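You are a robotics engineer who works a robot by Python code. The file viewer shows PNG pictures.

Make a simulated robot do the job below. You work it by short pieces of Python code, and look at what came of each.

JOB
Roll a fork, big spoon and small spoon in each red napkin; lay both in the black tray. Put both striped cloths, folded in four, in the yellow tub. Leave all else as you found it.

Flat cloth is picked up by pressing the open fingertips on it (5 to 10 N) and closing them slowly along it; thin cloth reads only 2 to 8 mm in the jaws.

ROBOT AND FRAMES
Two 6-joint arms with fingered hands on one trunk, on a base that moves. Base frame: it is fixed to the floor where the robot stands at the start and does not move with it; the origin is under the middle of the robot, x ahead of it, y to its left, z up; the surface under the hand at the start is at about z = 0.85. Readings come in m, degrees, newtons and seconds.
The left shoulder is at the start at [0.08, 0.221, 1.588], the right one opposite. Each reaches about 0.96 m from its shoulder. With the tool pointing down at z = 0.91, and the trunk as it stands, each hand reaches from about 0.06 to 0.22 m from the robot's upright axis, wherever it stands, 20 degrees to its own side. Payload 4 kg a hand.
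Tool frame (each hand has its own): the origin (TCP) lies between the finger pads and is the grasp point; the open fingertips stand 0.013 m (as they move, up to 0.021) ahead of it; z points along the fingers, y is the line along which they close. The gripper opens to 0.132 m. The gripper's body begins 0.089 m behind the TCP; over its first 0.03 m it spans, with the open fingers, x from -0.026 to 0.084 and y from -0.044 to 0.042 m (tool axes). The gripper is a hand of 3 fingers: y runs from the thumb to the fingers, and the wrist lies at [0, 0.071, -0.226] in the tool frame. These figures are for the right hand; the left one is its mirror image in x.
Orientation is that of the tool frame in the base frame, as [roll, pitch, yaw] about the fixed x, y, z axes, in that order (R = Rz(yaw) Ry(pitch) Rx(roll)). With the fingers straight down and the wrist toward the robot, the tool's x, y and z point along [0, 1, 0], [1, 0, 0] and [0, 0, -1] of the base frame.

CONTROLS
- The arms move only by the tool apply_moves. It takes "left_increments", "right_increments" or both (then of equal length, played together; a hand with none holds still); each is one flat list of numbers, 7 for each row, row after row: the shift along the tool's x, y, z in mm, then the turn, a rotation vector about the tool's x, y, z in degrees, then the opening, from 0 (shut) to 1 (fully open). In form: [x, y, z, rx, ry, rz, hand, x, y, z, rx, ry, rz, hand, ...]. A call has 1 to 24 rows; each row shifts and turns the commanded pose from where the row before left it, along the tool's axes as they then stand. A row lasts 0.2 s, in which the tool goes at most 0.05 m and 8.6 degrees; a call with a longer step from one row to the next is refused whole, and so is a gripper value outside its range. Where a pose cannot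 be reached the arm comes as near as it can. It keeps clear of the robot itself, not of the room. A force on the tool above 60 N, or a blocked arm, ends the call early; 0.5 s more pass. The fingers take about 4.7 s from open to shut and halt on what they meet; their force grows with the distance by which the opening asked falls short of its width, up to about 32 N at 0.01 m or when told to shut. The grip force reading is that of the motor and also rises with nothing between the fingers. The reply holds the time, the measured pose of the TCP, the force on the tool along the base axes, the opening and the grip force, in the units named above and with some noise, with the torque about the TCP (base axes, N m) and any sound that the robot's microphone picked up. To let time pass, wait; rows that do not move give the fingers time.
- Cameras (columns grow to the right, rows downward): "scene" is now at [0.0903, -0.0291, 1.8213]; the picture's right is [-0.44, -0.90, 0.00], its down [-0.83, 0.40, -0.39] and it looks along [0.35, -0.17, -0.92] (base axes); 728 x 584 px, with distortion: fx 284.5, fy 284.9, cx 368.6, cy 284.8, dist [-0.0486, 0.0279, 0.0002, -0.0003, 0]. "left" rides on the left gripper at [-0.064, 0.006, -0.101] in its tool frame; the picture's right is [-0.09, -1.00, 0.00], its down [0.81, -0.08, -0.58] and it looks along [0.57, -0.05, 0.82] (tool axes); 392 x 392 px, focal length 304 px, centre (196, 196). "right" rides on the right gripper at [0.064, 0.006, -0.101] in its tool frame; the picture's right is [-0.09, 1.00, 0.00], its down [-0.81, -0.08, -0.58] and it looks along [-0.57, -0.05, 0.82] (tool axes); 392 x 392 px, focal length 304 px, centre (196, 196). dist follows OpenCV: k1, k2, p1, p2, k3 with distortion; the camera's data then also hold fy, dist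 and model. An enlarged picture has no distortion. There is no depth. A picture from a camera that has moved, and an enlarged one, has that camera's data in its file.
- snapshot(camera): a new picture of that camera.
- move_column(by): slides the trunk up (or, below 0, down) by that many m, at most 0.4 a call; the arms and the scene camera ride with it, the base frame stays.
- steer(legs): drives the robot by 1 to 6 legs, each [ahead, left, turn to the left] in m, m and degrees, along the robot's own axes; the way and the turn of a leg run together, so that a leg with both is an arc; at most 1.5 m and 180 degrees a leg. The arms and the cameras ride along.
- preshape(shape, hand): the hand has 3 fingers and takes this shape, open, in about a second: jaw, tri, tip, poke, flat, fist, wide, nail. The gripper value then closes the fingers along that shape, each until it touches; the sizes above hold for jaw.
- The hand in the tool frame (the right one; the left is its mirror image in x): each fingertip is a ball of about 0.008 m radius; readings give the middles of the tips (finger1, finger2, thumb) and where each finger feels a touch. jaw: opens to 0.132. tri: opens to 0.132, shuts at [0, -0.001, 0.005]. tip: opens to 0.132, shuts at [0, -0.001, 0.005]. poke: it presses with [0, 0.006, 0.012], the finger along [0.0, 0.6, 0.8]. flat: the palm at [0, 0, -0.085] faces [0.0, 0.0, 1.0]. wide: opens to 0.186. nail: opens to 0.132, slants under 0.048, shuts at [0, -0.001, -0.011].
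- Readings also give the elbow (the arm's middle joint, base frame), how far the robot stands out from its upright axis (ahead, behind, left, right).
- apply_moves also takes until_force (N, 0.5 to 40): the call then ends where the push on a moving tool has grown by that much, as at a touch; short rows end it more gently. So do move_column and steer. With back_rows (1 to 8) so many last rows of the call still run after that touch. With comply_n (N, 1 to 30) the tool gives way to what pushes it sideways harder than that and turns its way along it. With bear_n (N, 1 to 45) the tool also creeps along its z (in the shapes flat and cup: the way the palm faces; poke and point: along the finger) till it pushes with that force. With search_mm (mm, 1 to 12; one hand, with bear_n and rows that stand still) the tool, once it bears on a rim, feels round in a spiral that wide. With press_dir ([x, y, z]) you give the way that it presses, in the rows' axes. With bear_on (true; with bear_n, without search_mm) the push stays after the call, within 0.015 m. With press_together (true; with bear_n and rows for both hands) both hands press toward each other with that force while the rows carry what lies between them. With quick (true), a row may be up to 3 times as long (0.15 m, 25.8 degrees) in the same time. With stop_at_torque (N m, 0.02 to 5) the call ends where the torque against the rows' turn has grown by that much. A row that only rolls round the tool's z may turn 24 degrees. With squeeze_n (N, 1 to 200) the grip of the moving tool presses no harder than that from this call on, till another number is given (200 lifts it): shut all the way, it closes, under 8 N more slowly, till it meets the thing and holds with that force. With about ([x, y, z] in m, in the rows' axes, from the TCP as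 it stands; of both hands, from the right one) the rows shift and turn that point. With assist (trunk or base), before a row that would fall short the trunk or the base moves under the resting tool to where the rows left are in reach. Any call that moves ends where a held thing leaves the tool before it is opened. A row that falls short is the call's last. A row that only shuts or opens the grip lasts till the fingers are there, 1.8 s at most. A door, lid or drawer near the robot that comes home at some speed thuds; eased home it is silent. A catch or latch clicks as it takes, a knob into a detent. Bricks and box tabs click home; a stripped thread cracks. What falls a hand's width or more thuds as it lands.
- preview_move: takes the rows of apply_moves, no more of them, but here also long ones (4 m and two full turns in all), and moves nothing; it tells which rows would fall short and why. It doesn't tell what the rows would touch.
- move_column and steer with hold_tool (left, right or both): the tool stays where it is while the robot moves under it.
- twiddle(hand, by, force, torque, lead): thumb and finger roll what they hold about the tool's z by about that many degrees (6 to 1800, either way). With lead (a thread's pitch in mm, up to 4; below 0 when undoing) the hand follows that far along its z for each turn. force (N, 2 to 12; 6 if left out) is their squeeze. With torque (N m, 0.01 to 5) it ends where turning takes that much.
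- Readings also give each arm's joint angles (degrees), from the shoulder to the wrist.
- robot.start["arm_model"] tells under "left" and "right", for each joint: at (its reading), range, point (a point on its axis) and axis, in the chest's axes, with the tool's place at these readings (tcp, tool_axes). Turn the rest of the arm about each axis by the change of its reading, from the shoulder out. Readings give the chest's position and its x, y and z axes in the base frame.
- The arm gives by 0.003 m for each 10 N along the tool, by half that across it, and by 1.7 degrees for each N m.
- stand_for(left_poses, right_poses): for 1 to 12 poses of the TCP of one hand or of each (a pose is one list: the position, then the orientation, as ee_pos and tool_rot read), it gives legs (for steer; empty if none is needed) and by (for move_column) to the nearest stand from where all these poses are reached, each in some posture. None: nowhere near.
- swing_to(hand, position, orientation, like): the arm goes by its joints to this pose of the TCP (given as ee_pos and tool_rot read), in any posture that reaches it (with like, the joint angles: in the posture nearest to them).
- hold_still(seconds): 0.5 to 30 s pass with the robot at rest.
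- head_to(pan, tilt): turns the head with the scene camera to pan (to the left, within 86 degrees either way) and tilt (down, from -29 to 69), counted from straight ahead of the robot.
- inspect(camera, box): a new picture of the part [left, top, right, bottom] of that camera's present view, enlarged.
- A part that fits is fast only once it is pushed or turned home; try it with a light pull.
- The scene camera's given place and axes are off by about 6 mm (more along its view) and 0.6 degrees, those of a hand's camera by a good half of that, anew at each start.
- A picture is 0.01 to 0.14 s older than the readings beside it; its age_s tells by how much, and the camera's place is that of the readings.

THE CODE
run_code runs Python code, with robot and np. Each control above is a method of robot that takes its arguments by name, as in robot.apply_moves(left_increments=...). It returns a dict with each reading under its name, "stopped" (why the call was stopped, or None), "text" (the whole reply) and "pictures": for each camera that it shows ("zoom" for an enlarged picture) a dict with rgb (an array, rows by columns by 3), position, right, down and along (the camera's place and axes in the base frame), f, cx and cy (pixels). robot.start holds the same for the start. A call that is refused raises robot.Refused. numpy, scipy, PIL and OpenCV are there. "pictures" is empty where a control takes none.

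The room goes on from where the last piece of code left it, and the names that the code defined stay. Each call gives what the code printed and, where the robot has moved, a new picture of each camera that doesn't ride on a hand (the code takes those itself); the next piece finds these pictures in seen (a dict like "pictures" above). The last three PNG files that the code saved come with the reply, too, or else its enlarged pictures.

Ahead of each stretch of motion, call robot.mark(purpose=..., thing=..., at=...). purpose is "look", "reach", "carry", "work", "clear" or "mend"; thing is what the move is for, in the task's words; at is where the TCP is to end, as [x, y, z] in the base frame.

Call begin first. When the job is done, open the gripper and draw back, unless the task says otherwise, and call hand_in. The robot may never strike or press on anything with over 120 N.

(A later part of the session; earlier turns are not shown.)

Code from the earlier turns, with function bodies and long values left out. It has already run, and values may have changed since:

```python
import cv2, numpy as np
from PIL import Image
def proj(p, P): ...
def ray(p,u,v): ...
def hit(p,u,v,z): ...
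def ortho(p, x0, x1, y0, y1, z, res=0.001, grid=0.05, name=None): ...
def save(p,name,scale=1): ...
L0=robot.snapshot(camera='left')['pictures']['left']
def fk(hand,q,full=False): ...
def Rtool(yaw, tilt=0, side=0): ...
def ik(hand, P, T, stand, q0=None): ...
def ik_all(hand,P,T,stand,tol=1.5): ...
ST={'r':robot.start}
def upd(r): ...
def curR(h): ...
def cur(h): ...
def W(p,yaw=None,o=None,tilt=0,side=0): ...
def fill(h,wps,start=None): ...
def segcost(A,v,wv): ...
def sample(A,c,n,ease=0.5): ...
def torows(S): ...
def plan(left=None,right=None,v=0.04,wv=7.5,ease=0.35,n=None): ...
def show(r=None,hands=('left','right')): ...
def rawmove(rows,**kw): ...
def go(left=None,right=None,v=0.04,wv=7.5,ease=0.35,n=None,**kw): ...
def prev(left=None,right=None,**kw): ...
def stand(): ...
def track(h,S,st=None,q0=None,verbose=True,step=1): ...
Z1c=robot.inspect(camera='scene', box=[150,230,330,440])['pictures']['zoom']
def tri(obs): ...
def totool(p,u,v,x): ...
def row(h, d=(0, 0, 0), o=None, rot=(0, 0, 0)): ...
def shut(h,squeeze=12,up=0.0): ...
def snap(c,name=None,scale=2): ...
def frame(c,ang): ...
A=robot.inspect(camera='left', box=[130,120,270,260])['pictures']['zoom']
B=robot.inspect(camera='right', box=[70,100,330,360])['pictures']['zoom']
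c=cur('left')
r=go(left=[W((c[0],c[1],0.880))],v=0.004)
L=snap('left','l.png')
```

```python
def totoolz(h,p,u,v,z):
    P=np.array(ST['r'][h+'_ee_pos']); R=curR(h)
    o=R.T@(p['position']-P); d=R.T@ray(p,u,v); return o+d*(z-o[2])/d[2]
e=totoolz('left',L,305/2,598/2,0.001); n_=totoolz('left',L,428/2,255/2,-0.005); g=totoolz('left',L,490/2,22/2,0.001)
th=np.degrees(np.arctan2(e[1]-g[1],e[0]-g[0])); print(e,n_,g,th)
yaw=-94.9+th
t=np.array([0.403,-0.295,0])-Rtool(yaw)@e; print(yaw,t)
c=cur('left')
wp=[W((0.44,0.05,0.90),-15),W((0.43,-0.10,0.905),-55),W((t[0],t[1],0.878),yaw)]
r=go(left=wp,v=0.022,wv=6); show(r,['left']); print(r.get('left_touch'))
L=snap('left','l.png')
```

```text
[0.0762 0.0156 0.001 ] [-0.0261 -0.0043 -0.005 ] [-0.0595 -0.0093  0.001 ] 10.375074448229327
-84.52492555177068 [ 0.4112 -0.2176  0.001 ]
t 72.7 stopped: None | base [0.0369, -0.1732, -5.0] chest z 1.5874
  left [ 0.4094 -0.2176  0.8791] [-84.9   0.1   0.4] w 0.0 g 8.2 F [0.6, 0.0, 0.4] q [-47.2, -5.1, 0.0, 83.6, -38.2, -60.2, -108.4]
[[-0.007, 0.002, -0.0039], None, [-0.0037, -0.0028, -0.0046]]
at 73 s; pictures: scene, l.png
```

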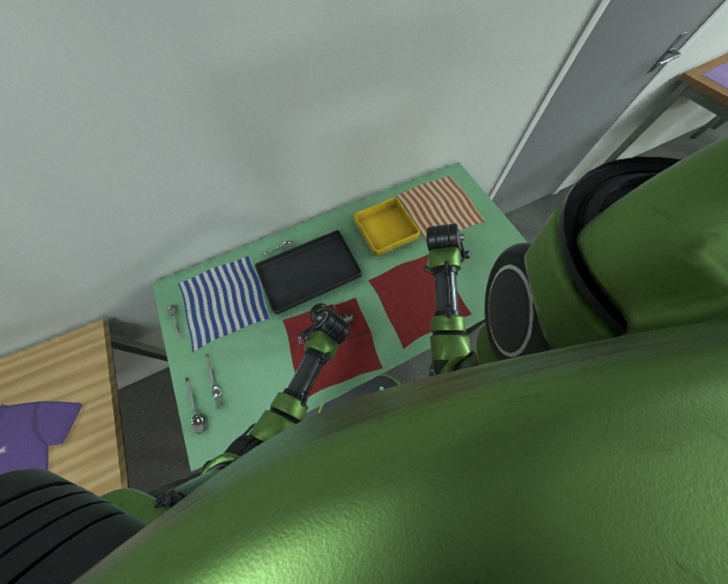

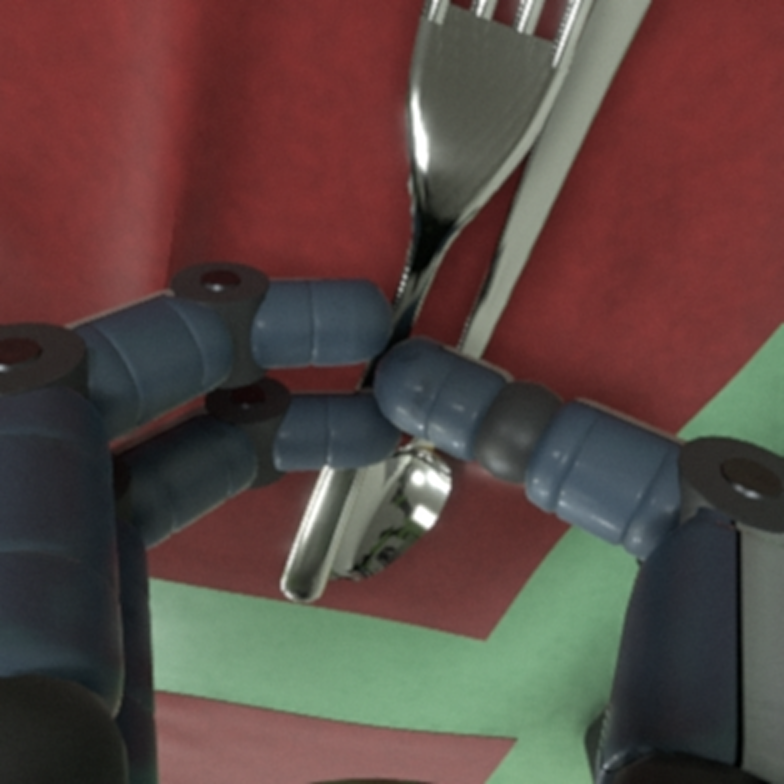

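```python
c=cur('left')
r=go(left=[W((0.4105,-0.2176,0.863),c[3])],v=0.004,ease=0,until_force=3); show(r,['left'])
robot.mark(purpose='clear',thing='fork',at=[0.41,-0.2176,0.89])
r=rawmove({'left':np.array([row('left',o=0.16)])})
c=cur('left')
r=go(left=[W((c[0]+0.002,c[1],0.90),c[3]-2,0.2)],v=0.015); show(r,['left'])
L=snap('left','l.png')
```

```text
t 74.6 stopped: None | base [0.0369, -0.1732, -5.0] chest z 1.5874
  left [ 0.4113 -0.217   0.8633] [-84.8   0.   -0.1] w 0.0 g 7.7 F [-0.3, -0.5, 1.6] q [-47.1, -3.9, 0.0, 79.5, -39.6, -58.3, -106.5]
t 76.8 stopped: None | base [0.0369, -0.1732, -5.0] chest z 1.5874
  left [ 0.4129 -0.2163  0.8996] [-86.5   0.1  -0.2] w 0.026 g 0.0 F [0.5, 0.0, -0.3] q [-46.6, -5.8, 0.0, 87.9, -36.7, -62.0, -113.1]
at 77 s; pictures: scene, l.png
```

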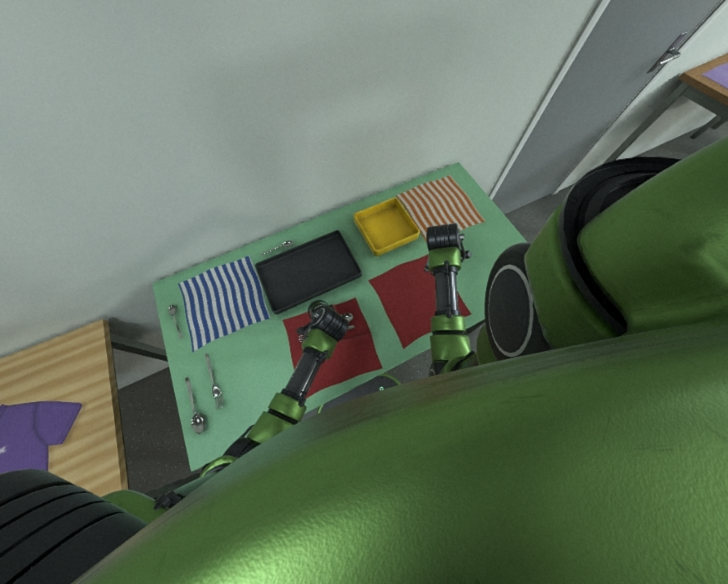

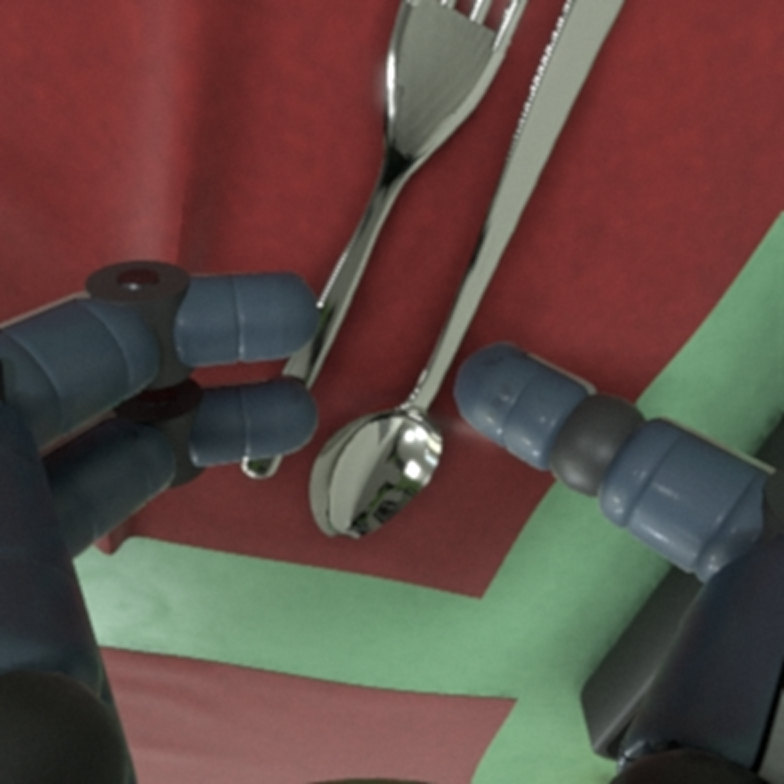

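```python
robot.mark(purpose='reach',thing='small spoon',at=[0.80,-0.195,0.89])
st=stand(); st2=(st[0],st[1],st[2],1.375)
wp=[W((0.55,-0.21,0.93),-90,0.16),W((0.74,-0.195,0.925),-92,0.16),W((0.80,-0.19,0.895),-93,0.16)]
S,rows=plan(left=wp)
e,Q=track('left',np.vstack([S['left'][::3],W((0.80,-0.19,0.85),-93,0.16)]),st=st2)
print(ik('right',cur('right')[:3],Rtool(*cur('right')[3:6]),st2,ST['r']['right_joint angles']))
if e<2:
    r=upd(robot.move_column(by=-0.21,hold_tool='both')); show(r)
    r=go(left=wp); show(r,['left'])
    L6=snap('left','l.png')
    ortho(L6,0.72,0.88,-0.29,-0.09,0.857,res=0.00025,grid=0.01,name='a.png')
```

```text
[  0.413  -0.216   0.9   -86.5     0.1    -0.2  ] [ -47.   -4.  122.  -32.  -92. -134.] 0.0
[  0.488  -0.213   0.922 -88.711   0.027  -0.053] [ -37.    4.  117.  -26.  -90. -144.] 0.0
[  0.609  -0.206   0.93  -90.717   0.      0.   ] [ -26.   17.  100.  -19.  -82. -153.] 0.0
[  0.73   -0.196   0.926 -91.876   0.      0.   ] [ -19.   33.   75.  -15.  -71. -158.] 0.0
[  0.8    -0.19    0.895 -93.      0.      0.   ] [ -16.   44.   50.  -14.  -56. -158.] 0.0
[  0.8   -0.19   0.85 -93.     0.     0.  ] [ -16.   46.   39.  -15.  -48. -156.] 0.0
(array([  26.3541,    1.2601,    0.    ,  135.6786,  -18.423 , -100.191 , -160.8099]), np.float64(5.319207680676336e-13))
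t 80.4 stopped: None | base [0.0369, -0.1732, -5.0] chest z 1.3793
  left [ 0.4128 -0.2169  0.901 ] [-86.6  -0.   -0.2] w 0.026 g 0.1 F [0.2, 0.0, -0.1] q [-46.8, -3.9, 0.0, 121.4, -32.0, -91.7, -133.4]
  right [ 0.3965 -0.6236  1.0016] [210.   -0.2   0.2] w 0.053 g 0.1 F [-0.1, -0.1, 0.3] q [26.4, 1.3, 0.0, 135.3, -18.4, -99.5, -160.7]
t 83.3 stopped: None | base [0.0369, -0.1732, -5.0] chest z 1.3793
  left [ 0.8003 -0.1907  0.8946] [-93.    0.1  -0. ] w 0.0208 g 0.1 F [-0.2, -0.2, 0.9] q [-15.9, 44.8, 0.0, 48.7, -13.8, -55.5, -158.1]
at 83 s; pictures: scene, l.png, a.png
```

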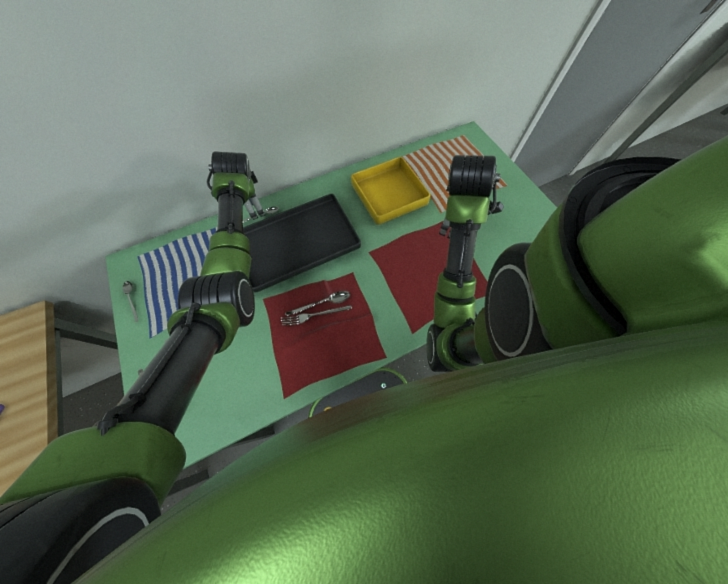

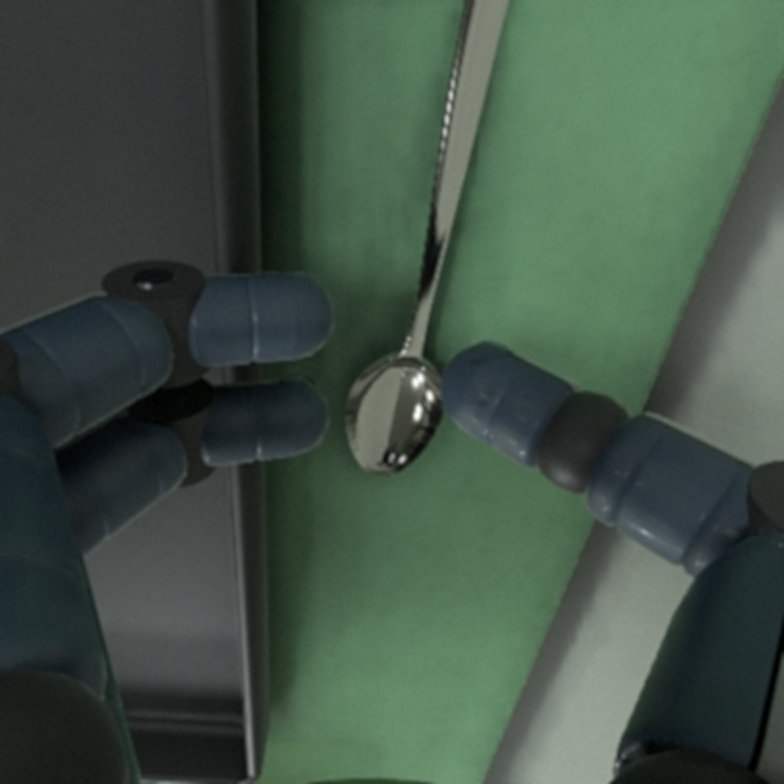

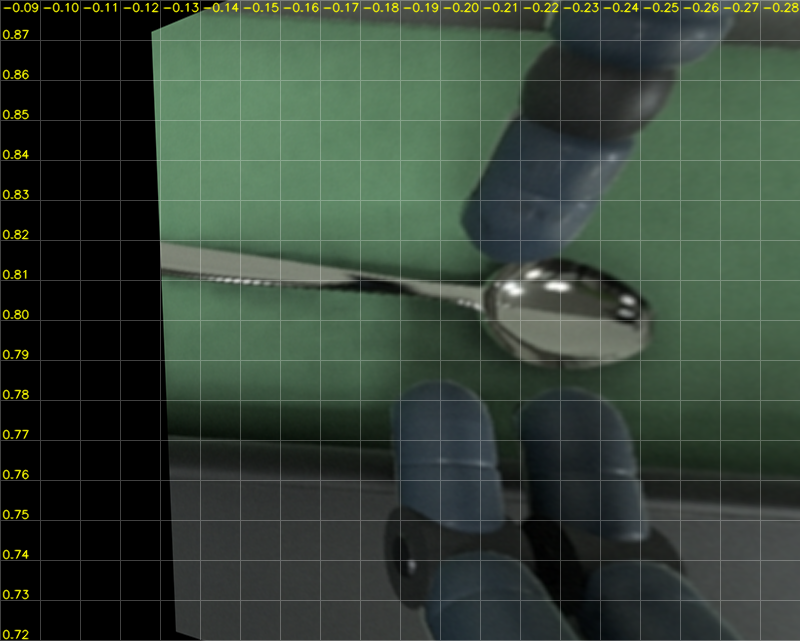

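```python
def totoolx(h,p,u,v,x):
    P=np.array(ST['r'][h+'_ee_pos']); R=curR(h)
    o=R.T@(p['position']-P); d=R.T@ray(p,u,v); return o+d*(x-o[0])/d[0]
for nm,u,v,x in (('f ball',292,316,-0.012),('f dip cap',152,278,-0.0205),('f dip cap back',102,285,-0.0205),('f pip cap edge',16,368,-0.022),('t ball',483,385,0),('t dip',582,442,0),('t pip edge',749,495,-0.011)):
    print(nm,totoolx('left',L6,u/2,v/2,x))
print(ST['r']['left_fingertips'])
for z in (0.8515,0.865,0.875,0.88):
    print(z,[np.round(hit(L6,u/2,v/2,z)[:2],4) for u,v in ((258,10),(262,240),(268,500),(268,740))])
print('table back edge',hit(L6,770/2,95/2,0.8515),hit(L6,490/2,755/2,0.8515))
Zt=robot.inspect(camera='scene', box=[235,170,385,300])['pictures']['zoom']; save(Zt,'a.png')
Lt=robot.inspect(camera='left', box=[40,252,180,392])['pictures']['zoom']; save(Lt,'b.png',2)
Zw=robot.inspect(camera='scene', box=[60,190,200,330])['pictures']['zoom']; save(Zw,'c.png')
```

```text
f ball [-0.012   0.0195 -0.0038]
f dip cap [-0.0205  0.041  -0.0106]
f dip cap back [-0.0205  0.0473 -0.0144]
f pip cap edge [-0.022   0.0471 -0.0404]
t ball [ 0.     -0.0174 -0.0032]
t dip [ 0.     -0.033  -0.0188]
t pip edge [-0.011  -0.0471 -0.0415]
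[[-0.0126, 0.0188, -0.0105], [0.0114, 0.0189, -0.0117], [0.0005, -0.0183, -0.0123]]
0.8515 [array([ 0.7706, -0.1339]), array([ 0.7675, -0.1821]), array([ 0.7621, -0.2718]), array([ 0.7498, -0.4345])]
0.865 [array([ 0.7731, -0.1331]), array([ 0.7703, -0.1768]), array([ 0.7654, -0.2581]), array([ 0.7542, -0.4055])]
0.875 [array([ 0.775 , -0.1326]), array([ 0.7724, -0.1729]), array([ 0.7679, -0.2479]), array([ 0.7575, -0.3841])]
0.88 [array([ 0.7759, -0.1323]), array([ 0.7734, -0.1709]), array([ 0.7691, -0.2428]), array([ 0.7592, -0.3733])]
table back edge [ 0.8795 -0.145   0.8515] [ 0.8591 -0.445   0.8515]
at 83 s; pictures: a.png, b.png, c.png
```

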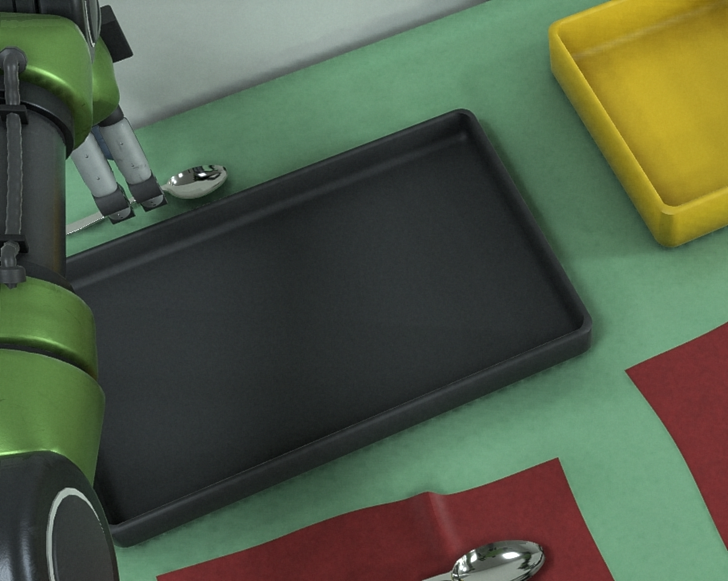

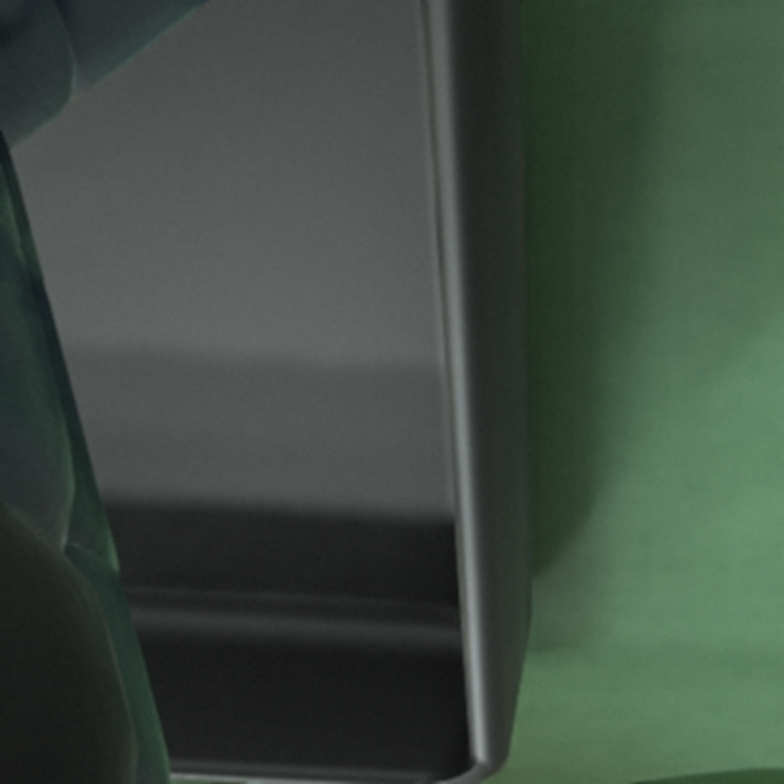

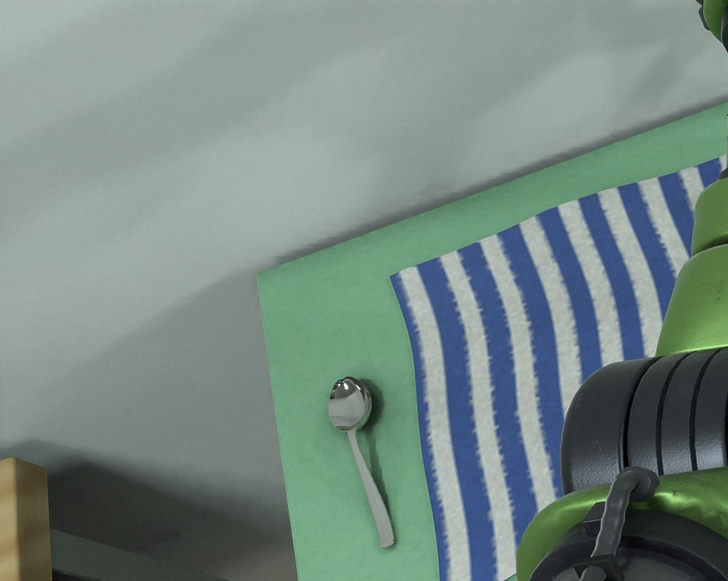

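```python
Zs=robot.inspect(camera='scene', box=[215,175,305,245])['pictures']['zoom']
a=ortho(Zs,0.77,0.85,-0.28,-0.10,0.8515,res=0.0002,grid=0.01)
b=ortho(L6,0.77,0.85,-0.28,-0.10,0.8595,res=0.0002,grid=0.01)
c_=ortho(Z1c,0.77,0.85,-0.28,-0.10,0.8515,res=0.0002,grid=0.01)
Image.fromarray(np.vstack([a,b,c_])).save('a.png')
print(Zs['position'],L6['position'],Z1c['position'])
Zf=robot.inspect(camera='scene', box=[0,280,130,440])['pictures']['zoom']; save(Zf,'b.png')
Zg=robot.inspect(camera='scene', box=[480,40,728,230])['pictures']['zoom']; save(Zg,'c.png')
```

```text
[ 0.122  -0.2078  1.6132] [ 0.7974 -0.1255  0.9955] [ 0.1201 -0.2062  1.8214]
at 83 s; pictures: a.png, b.png, c.png
```

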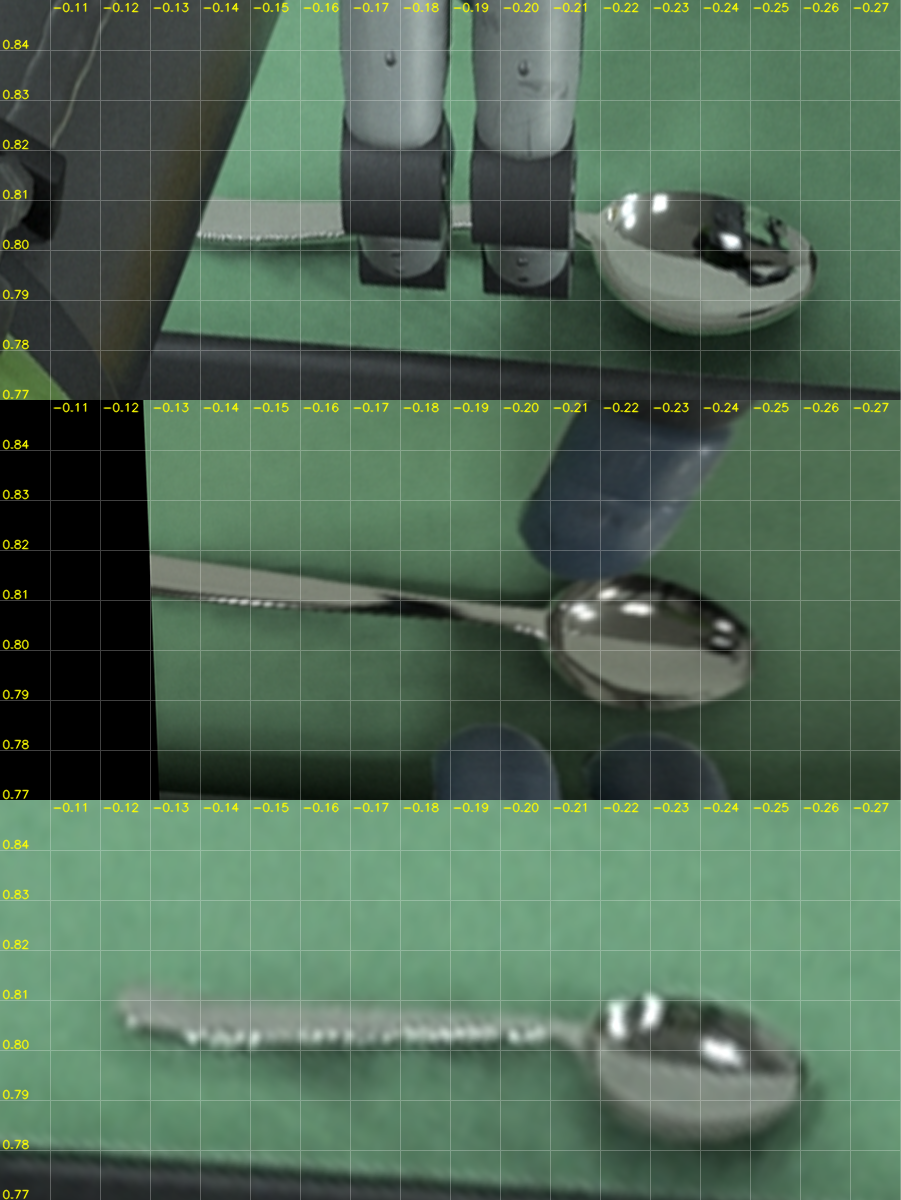

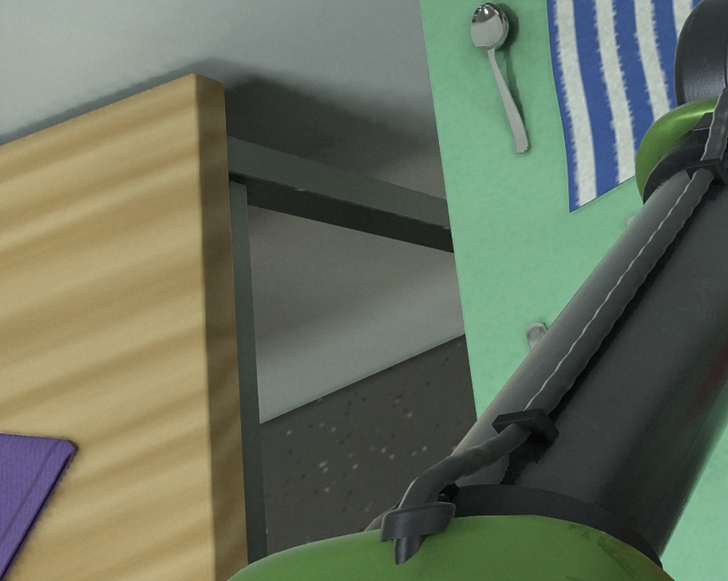

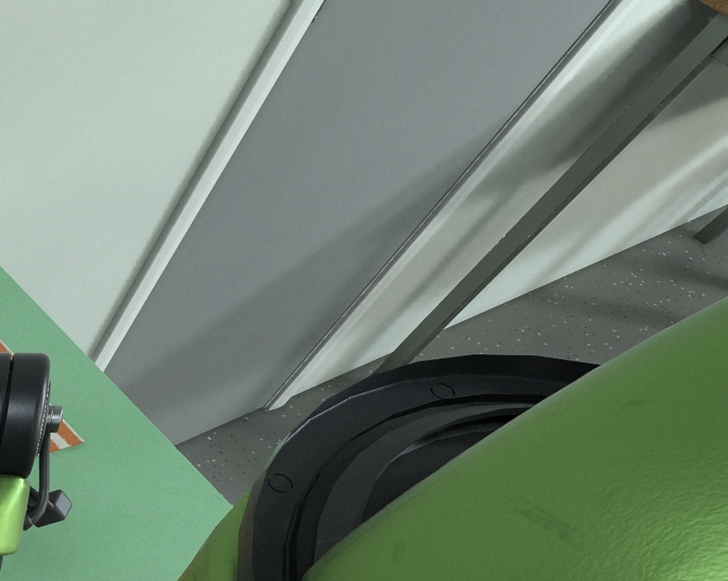

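```python
pts=np.array([hit(Zf,261,422,0),hit(Zf,464,336,0),hit(Zg,445,328,0),hit(Zg,680,226,0)]); print(pts)
k=np.polyfit(pts[:,1],pts[:,0],1); print(k,np.polyval(k,-0.19))
for tl in (0,5,8,12):
    print(tl,ik('left',(0.81,-0.185,0.855),Rtool(-96,tl),stand(),ST['r']['left_joint angles']))
```

```text
[[ 0.9966  1.1698  0.    ]
 [ 0.969   0.8867  0.    ]
 [ 0.6726 -2.9527  0.    ]
 [ 0.5963 -3.8661  0.    ]]
[0.0786 0.9022] 0.8872906808569195
0 (array([ -14.7319,   48.0815,    0.    ,   35.053 ,  -12.5367,  -44.8258, -160.4451]), np.float64(1.6978232448082238e-13))
5 (array([ -14.3183,   60.0229,    0.    ,   12.1031,  -12.2822,  -38.5108, -159.3724]), np.float64(0.7042134564181709))
8 (array([ -14.0657,   60.2778,    0.    ,   12.1028,  -10.6989,  -39.9293, -160.6751]), np.float64(7.199172292149062))
12 (array([ -13.7551,   60.5856,    0.    ,   12.1027,   -8.8802,  -41.7728, -162.1162]), np.float64(15.972532059587726))
at 83 s; pictures: none, as the robot has not moved
```

```python
robot.mark(purpose='reach',thing='small spoon',at=[0.812,-0.187,0.853])
r=go(left=[W((0.8115,-0.187,0.876),-95.5,0.10)],v=0.008)
r=go(left=[W((0.8115,-0.187,0.862),-95.5),W((0.8125,-0.187,0.8535),-95.5)],v=0.003,ease=0,until_force=3)
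show(r,['left']); print(r.get('left_touch'),r['left_fingertips'])
L=snap('left','l.png')
Zs=robot.inspect(camera='scene', box=[215,175,305,245])['pictures']['zoom']; save(Zs,'a.png')
```

```text
STOP: stopped in row 6 (left hand): the force on the tool changed by as much as was asked; the commanded pose now lies on the row's line, as far along as the tool got
t 87.1 stopped: stopped in row 6 (left hand): the force on the tool changed by as much as was asked; the commanded pose now lies on the row's line, as far along as the tool got | base [0.0369, -0.1732, -5.0] chest z 1.3793
  left [ 0.8116 -0.1876  0.8654] [-95.6   0.1  -0. ] w 0.013 g 0.1 F [0.6, -0.4, 0.5] q [-15.1, 48.4, 0.0, 37.0, -12.7, -46.9, -160.1]
[None, [0.0123, 0.0453, -0.0147], None] [[-0.0117, 0.0137, -0.0109], [0.0113, 0.0135, -0.0111], [0.0005, -0.0155, -0.0122]]
at 87 s; pictures: scene, l.png, a.png
```

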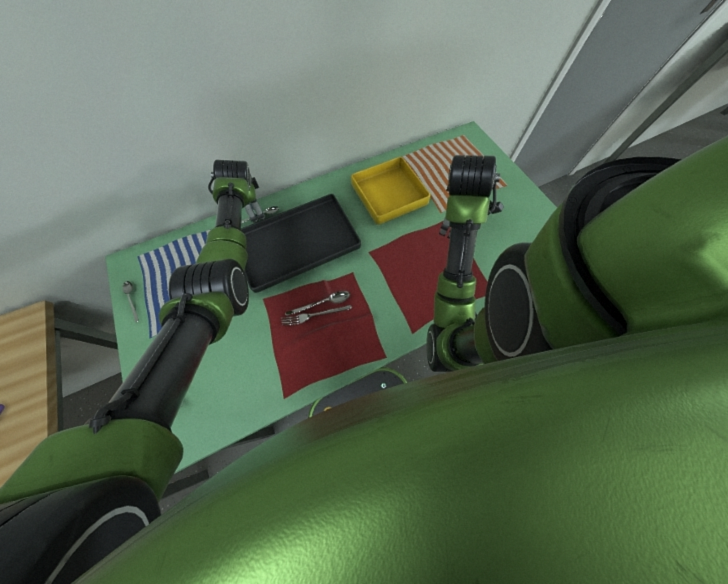

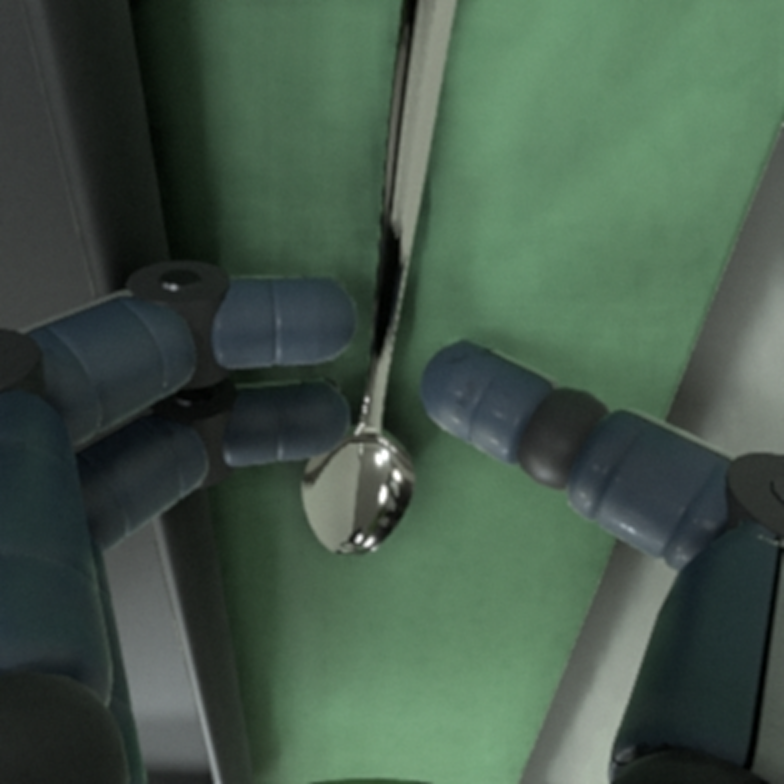

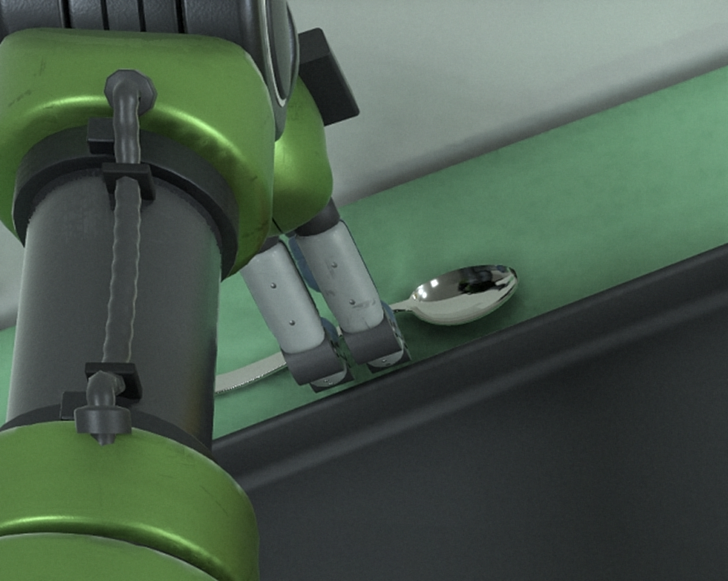

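```python
robot.mark(purpose='work',thing='small spoon',at=[0.819,-0.188,0.860])
r=rawmove({'left':np.array([row('left',(0,0,0.001),o=0.0),row('left',o=0.0)])},squeeze_n=3)
show(r,['left']); print(r['left_fingertips'])
r=go(left=[W((0.808,-0.187,0.864),-95.5),W((0.808,-0.187,0.854),-95.5)],v=0.002,ease=0,until_force=3)
show(r,['left']); print(r.get('left_touch'))
L=snap('left','l.png')
```

```text
t 88.1 stopped: None | base [0.0369, -0.1732, -5.0] chest z 1.3793
  left [ 0.8113 -0.1876  0.8662] [-95.6  -0.   -0. ] w 0.0 g 2.8 F [0.4, -0.2, 0.3] q [-15.1, 48.1, 0.0, 37.5, -12.6, -47.1, -160.2]
[[-0.0125, 0.0054, -0.0113], [0.0125, 0.0063, -0.0114], [0.0001, -0.005, -0.0119]]
STOP: stopped in row 8 (left hand): the force on the tool changed by as much as was asked; the commanded pose now lies on the row's line, as far along as the tool got
t 90.3 stopped: stopped in row 8 (left hand): the force on the tool changed by as much as was asked; the commanded pose now lies on the row's line, as far along as the tool got | base [0.0369, -0.1732, -5.0] chest z 1.3793
  left [ 0.8085 -0.1872  0.8598] [-95.6  -0.   -0. ] w 0.0 g 2.5 F [-0.2, 0.3, 1.9] q [-15.1, 47.6, 0.0, 37.5, -12.7, -46.6, -159.9]
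[None, None, [0.0022, -0.0001, -0.0083]]
at 90 s; pictures: scene, l.png
```

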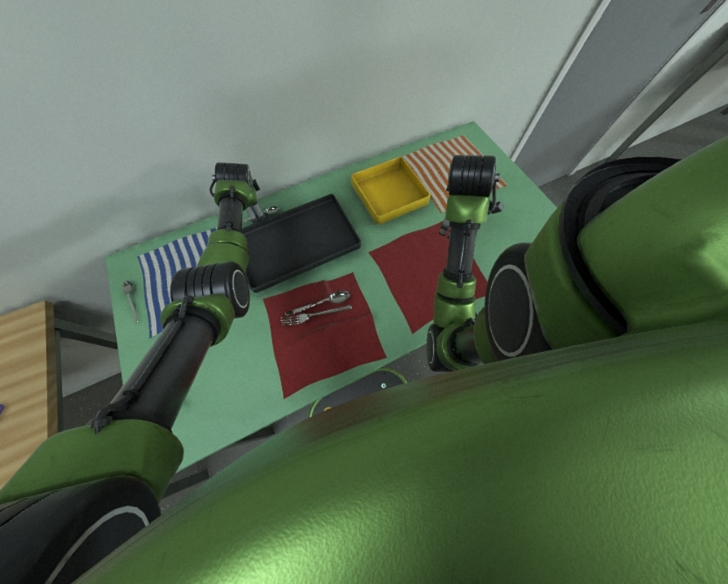

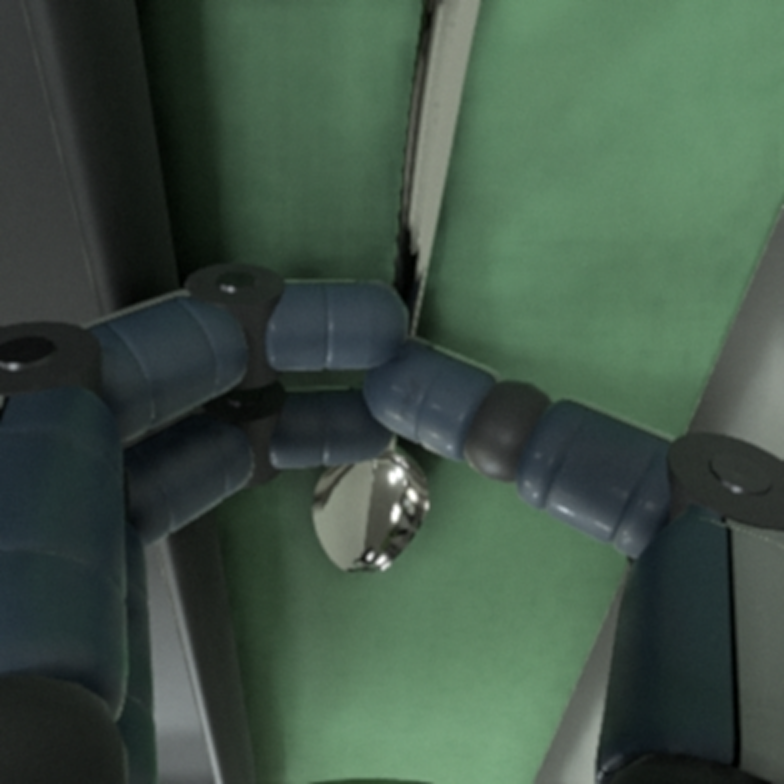

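```python
r=rawmove({'left':np.array([row('left',(0.003,-0.0003,0))]*4)},until_force=5)
show(r,['left']); print(r.get('left_touch'))
L=snap('left','l.png')
print([np.round(hit(L,u/2,v/2,0.861),4) for u,v in ((385,445),(420,200))])
```

```text
t 91.8 stopped: None | base [0.0369, -0.1732, -5.0] chest z 1.3793
  left [ 0.8205 -0.188   0.8599] [-95.6  -0.   -0. ] w 0.0 g 2.8 F [-0.4, -0.3, 0.7] q [-14.8, 52.4, 0.0, 28.3, -13.6, -42.2, -158.9]
None
[array([ 0.8186, -0.2066,  0.861 ]), array([ 0.825 , -0.1543,  0.861 ])]
at 92 s; pictures: scene, l.png
```

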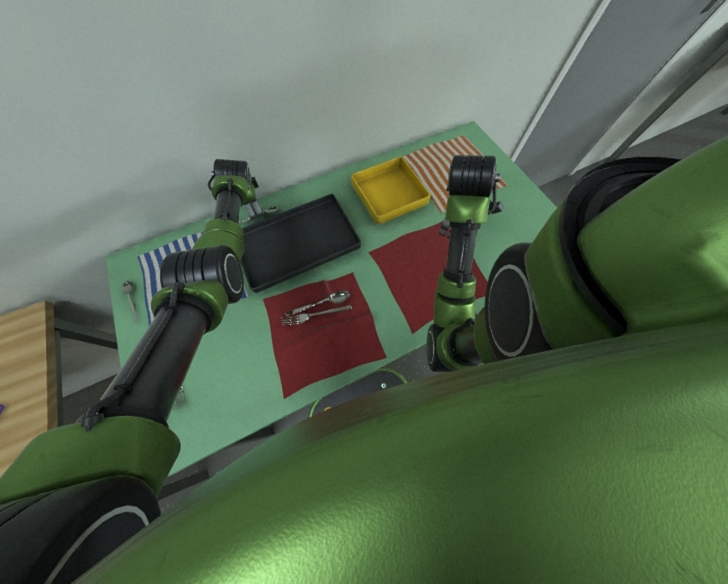

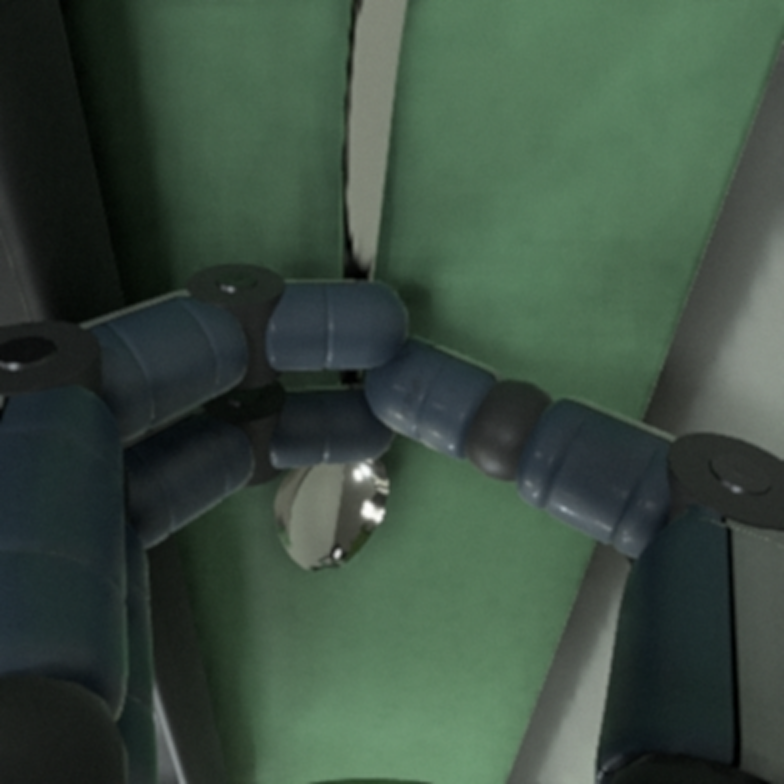

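```python
h1=hit(L,360/2,262/2,0.860); h2=hit(L,383/2,20/2,0.855); print(h1,h2)
robot.mark(purpose='reach',thing='small spoon',at=[0.817,-0.188,0.855])
r=rawmove({'left':np.array([row('left',(0,0,0.002),o=0.09),row('left',o=0.09)])})
r=go(left=[W((0.8135,-0.1875,0.8615),-95),W((0.8135,-0.1875,0.858),-95),W((0.8165,-0.188,0.8548),-95)],v=0.002,ease=0,until_force=4)
show(r,['left']); print(r.get('left_touch'),r['left_fingertips'])
L=snap('left','l.png')
```

```text
[ 0.8147 -0.1655  0.86  ] [ 0.8192 -0.1293  0.855 ]
t 95.6 stopped: None | base [0.0369, -0.1732, -5.0] chest z 1.3793
  left [ 0.8163 -0.1877  0.8543] [-95.1  -0.2   0.2] w 0.0112 g 0.1 F [-0.1, -0.2, 0.6] q [-15.0, 50.7, 0.0, 30.5, -14.0, -42.6, -158.1]
[None, [0.0116, 0.0517, -0.0258], None] [[-0.0122, 0.0135, -0.0109], [0.0123, 0.0142, -0.0105], [0.0, -0.0149, -0.0121]]
at 96 s; pictures: scene, l.png
```

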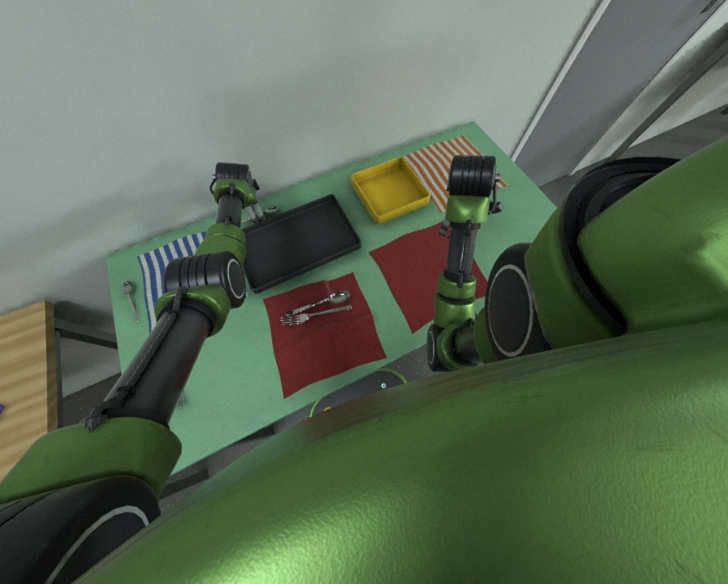

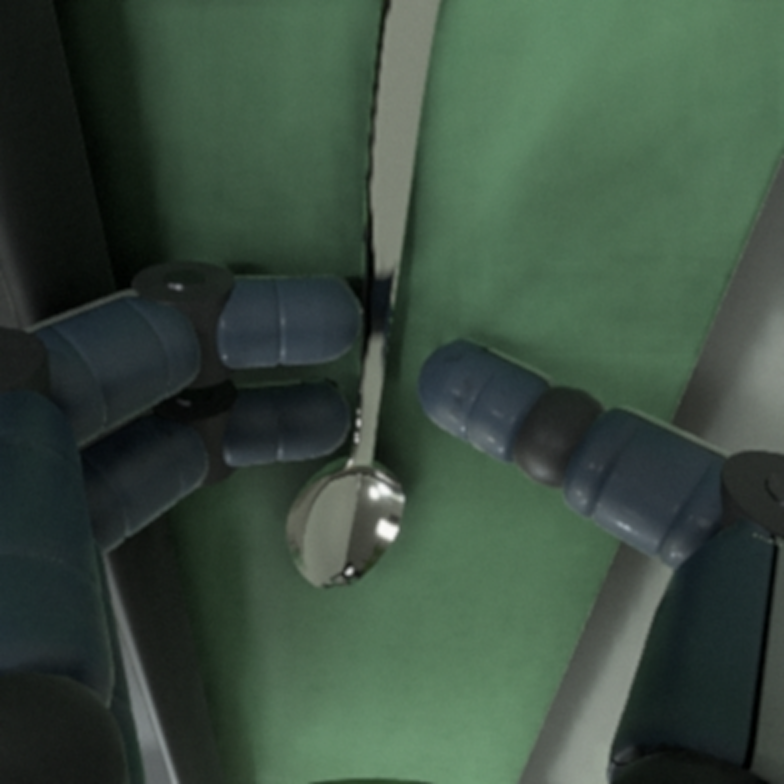

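```python
def st1(h):
    r=ST['r']; print(r[h+'_ee_pos'],'w',r[h+'_width'],'g',r[h+'_grasp_force'],'F',r[h+'_contact_force'],'touch',r.get(h+'_touch'),'tips',r[h+'_fingertips'])
r=shut('left',8)
robot.mark(purpose='carry',thing='small spoon',at=[0.41,-0.21,0.865])
r=rawmove({'left':np.array([row('left',(0,0,0.0008))]*5+[row('left',(0,0,0.002))]*3)}); st1('left')
L=snap('left','l.png')
```

```text
left w 0.0 g 6.5 F [0.3, -0.2, 2.3] touch [[-0.0146, 0.0025, -0.0045], [0.0126, 0.0021, -0.0082], [-0.0001, -0.0031, -0.0057]] tips [[-0.0123, 0.0086, -0.011], [0.0121, 0.0081, -0.0115], [0.0001, -0.007, -0.0131]]
[0.8162, -0.1872, 0.864] w 0.0 g 7.6 F [0.4, 0.0, -0.6] touch [[-0.0089, 0.0013, -0.0048], [0.0141, 0.0007, -0.0056], [-0.0017, -0.0025, -0.004]] tips [[-0.0111, 0.006, -0.0109], [0.0123, 0.0072, -0.0115], [-0.0001, -0.0071, -0.0119]]
at 99 s; pictures: scene, l.png
```

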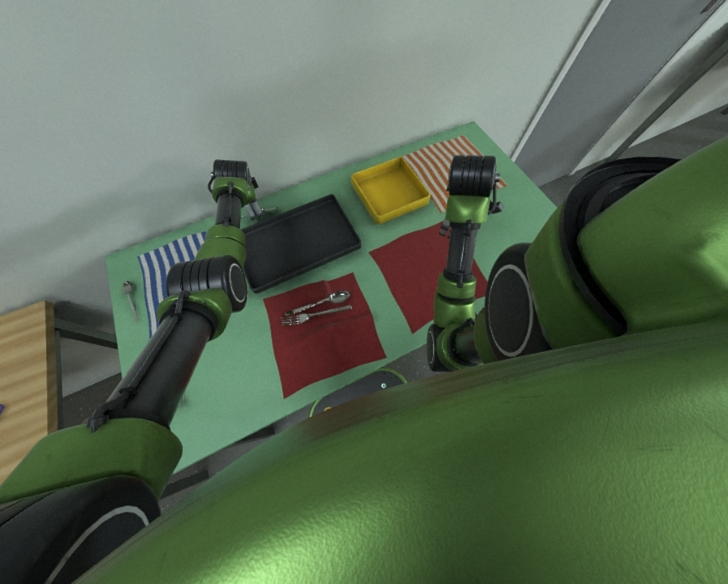

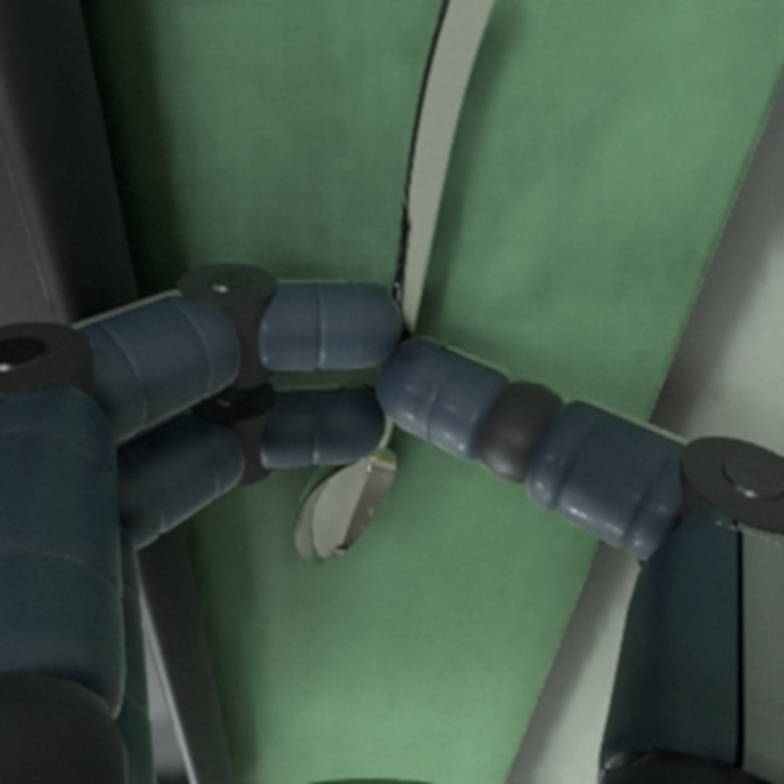

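```python
c=cur('left')
r=go(left=[W((c[0]-0.002,c[1],0.885)),W((c[0]-0.012,c[1],0.905))],v=0.006); st1('left')
L=snap('left','l.png')
Z=robot.inspect(camera='scene', box=[250,260,400,410])['pictures']['zoom']; ortho(Z,0.15,0.56,-0.42,0.02,0.857,res=0.0005,name='a.png')
```

```text
[0.804, -0.1877, 0.9056] w 0.0 g 7.5 F [0.2, -0.1, -0.3] touch [[-0.0085, 0.0018, -0.0054], [0.0143, 0.0016, -0.0048], [-0.0023, -0.0027, -0.0032]] tips [[-0.0111, 0.006, -0.0109], [0.0123, 0.0072, -0.0115], [-0.0001, -0.0071, -0.0119]]
at 101 s; pictures: scene, l.png, a.png
```

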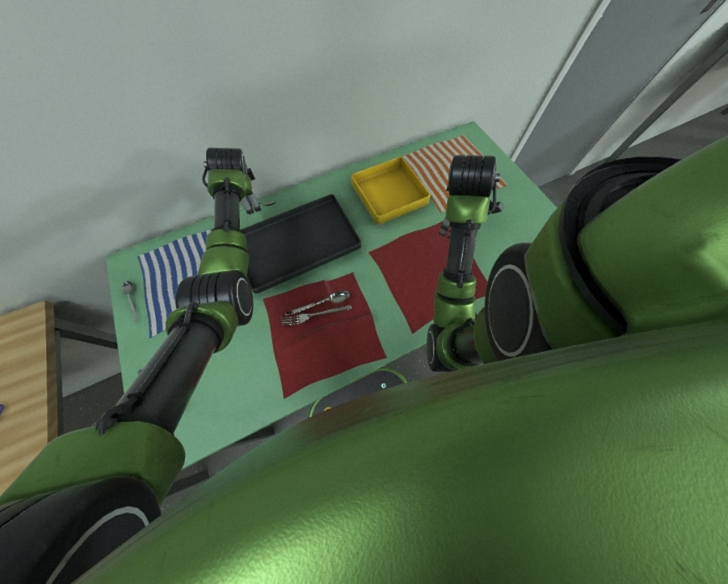

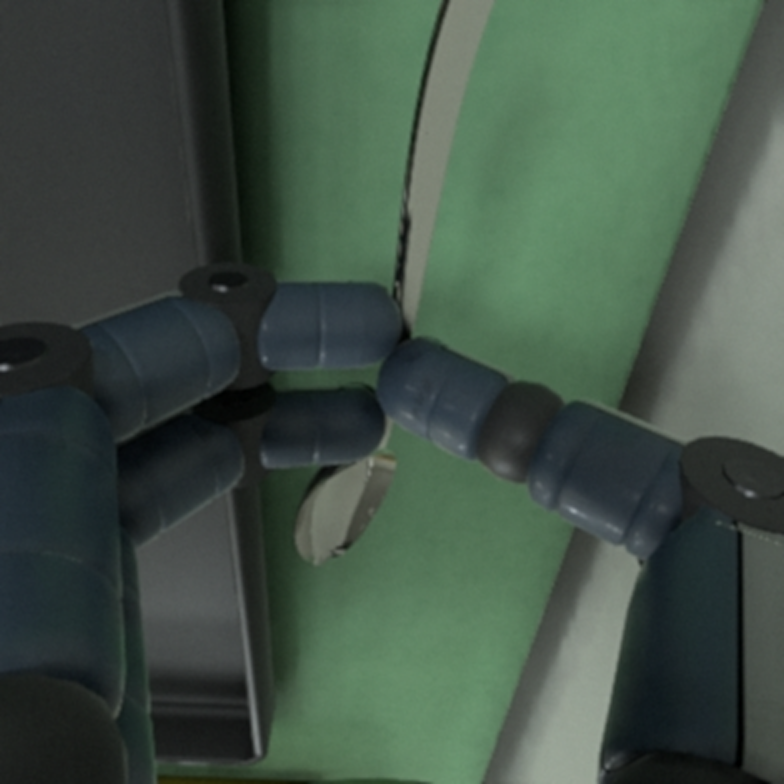

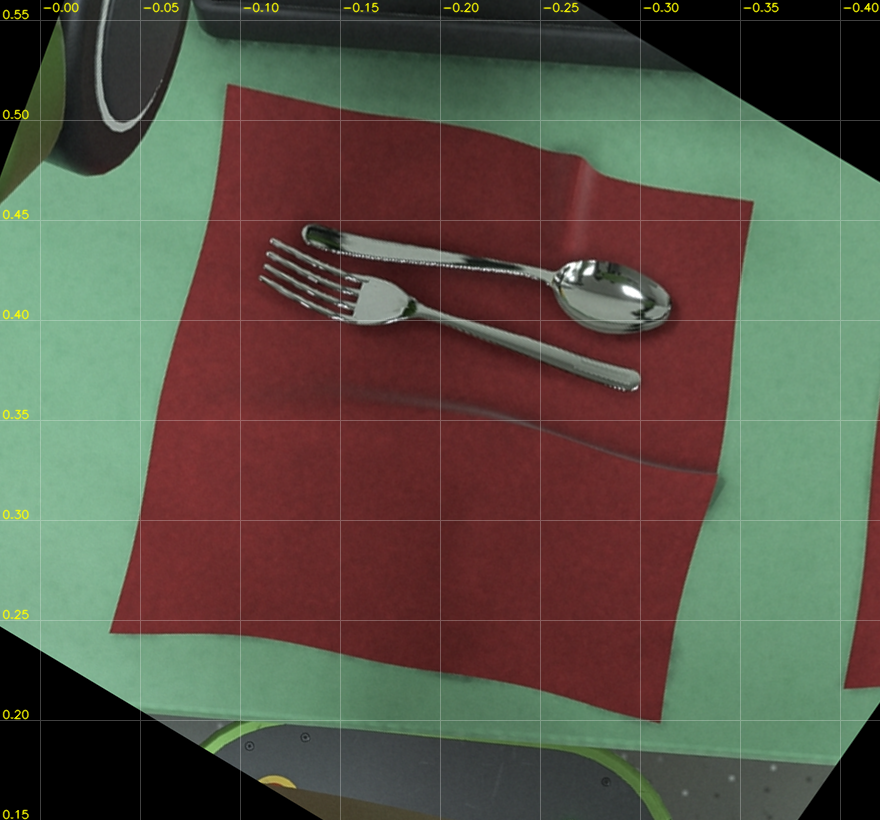

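```python
b=totoolz('left',L,345/2,507/2,0.003); e=totoolz('left',L,470/2,5/2,0.003)
th=np.degrees(np.arctan2(b[1]-e[1],b[0]-e[0])); print(b,e,th)
yaw=-96.6+th
t=np.array([0.411,-0.280,0])-Rtool(yaw)@b; print(yaw,t)
r=go(left=[W((0.74,-0.195,0.915),-94),W((0.50,-0.23,0.91),-90),W((t[0],t[1],0.882),yaw)],v=0.03); st1('left')
L=snap('left','l.png')
```

```text
[0.0422 0.0078 0.003 ] [-0.0615 -0.0051  0.003 ] 7.1102912101781754
-89.48970878982182 [ 0.4184 -0.2377  0.003 ]
[0.4186, -0.236, 0.8825] w 0.0 g 8.5 F [0.6, -0.4, 0.0] touch [[-0.0076, 0.0008, -0.0051], [0.0144, 0.0007, -0.0043], [-0.0023, -0.0029, -0.0034]] tips [[-0.0111, 0.006, -0.0109], [0.0123, 0.0072, -0.0115], [-0.0001, -0.0071, -0.0119]]
at 105 s; pictures: scene, l.png
```

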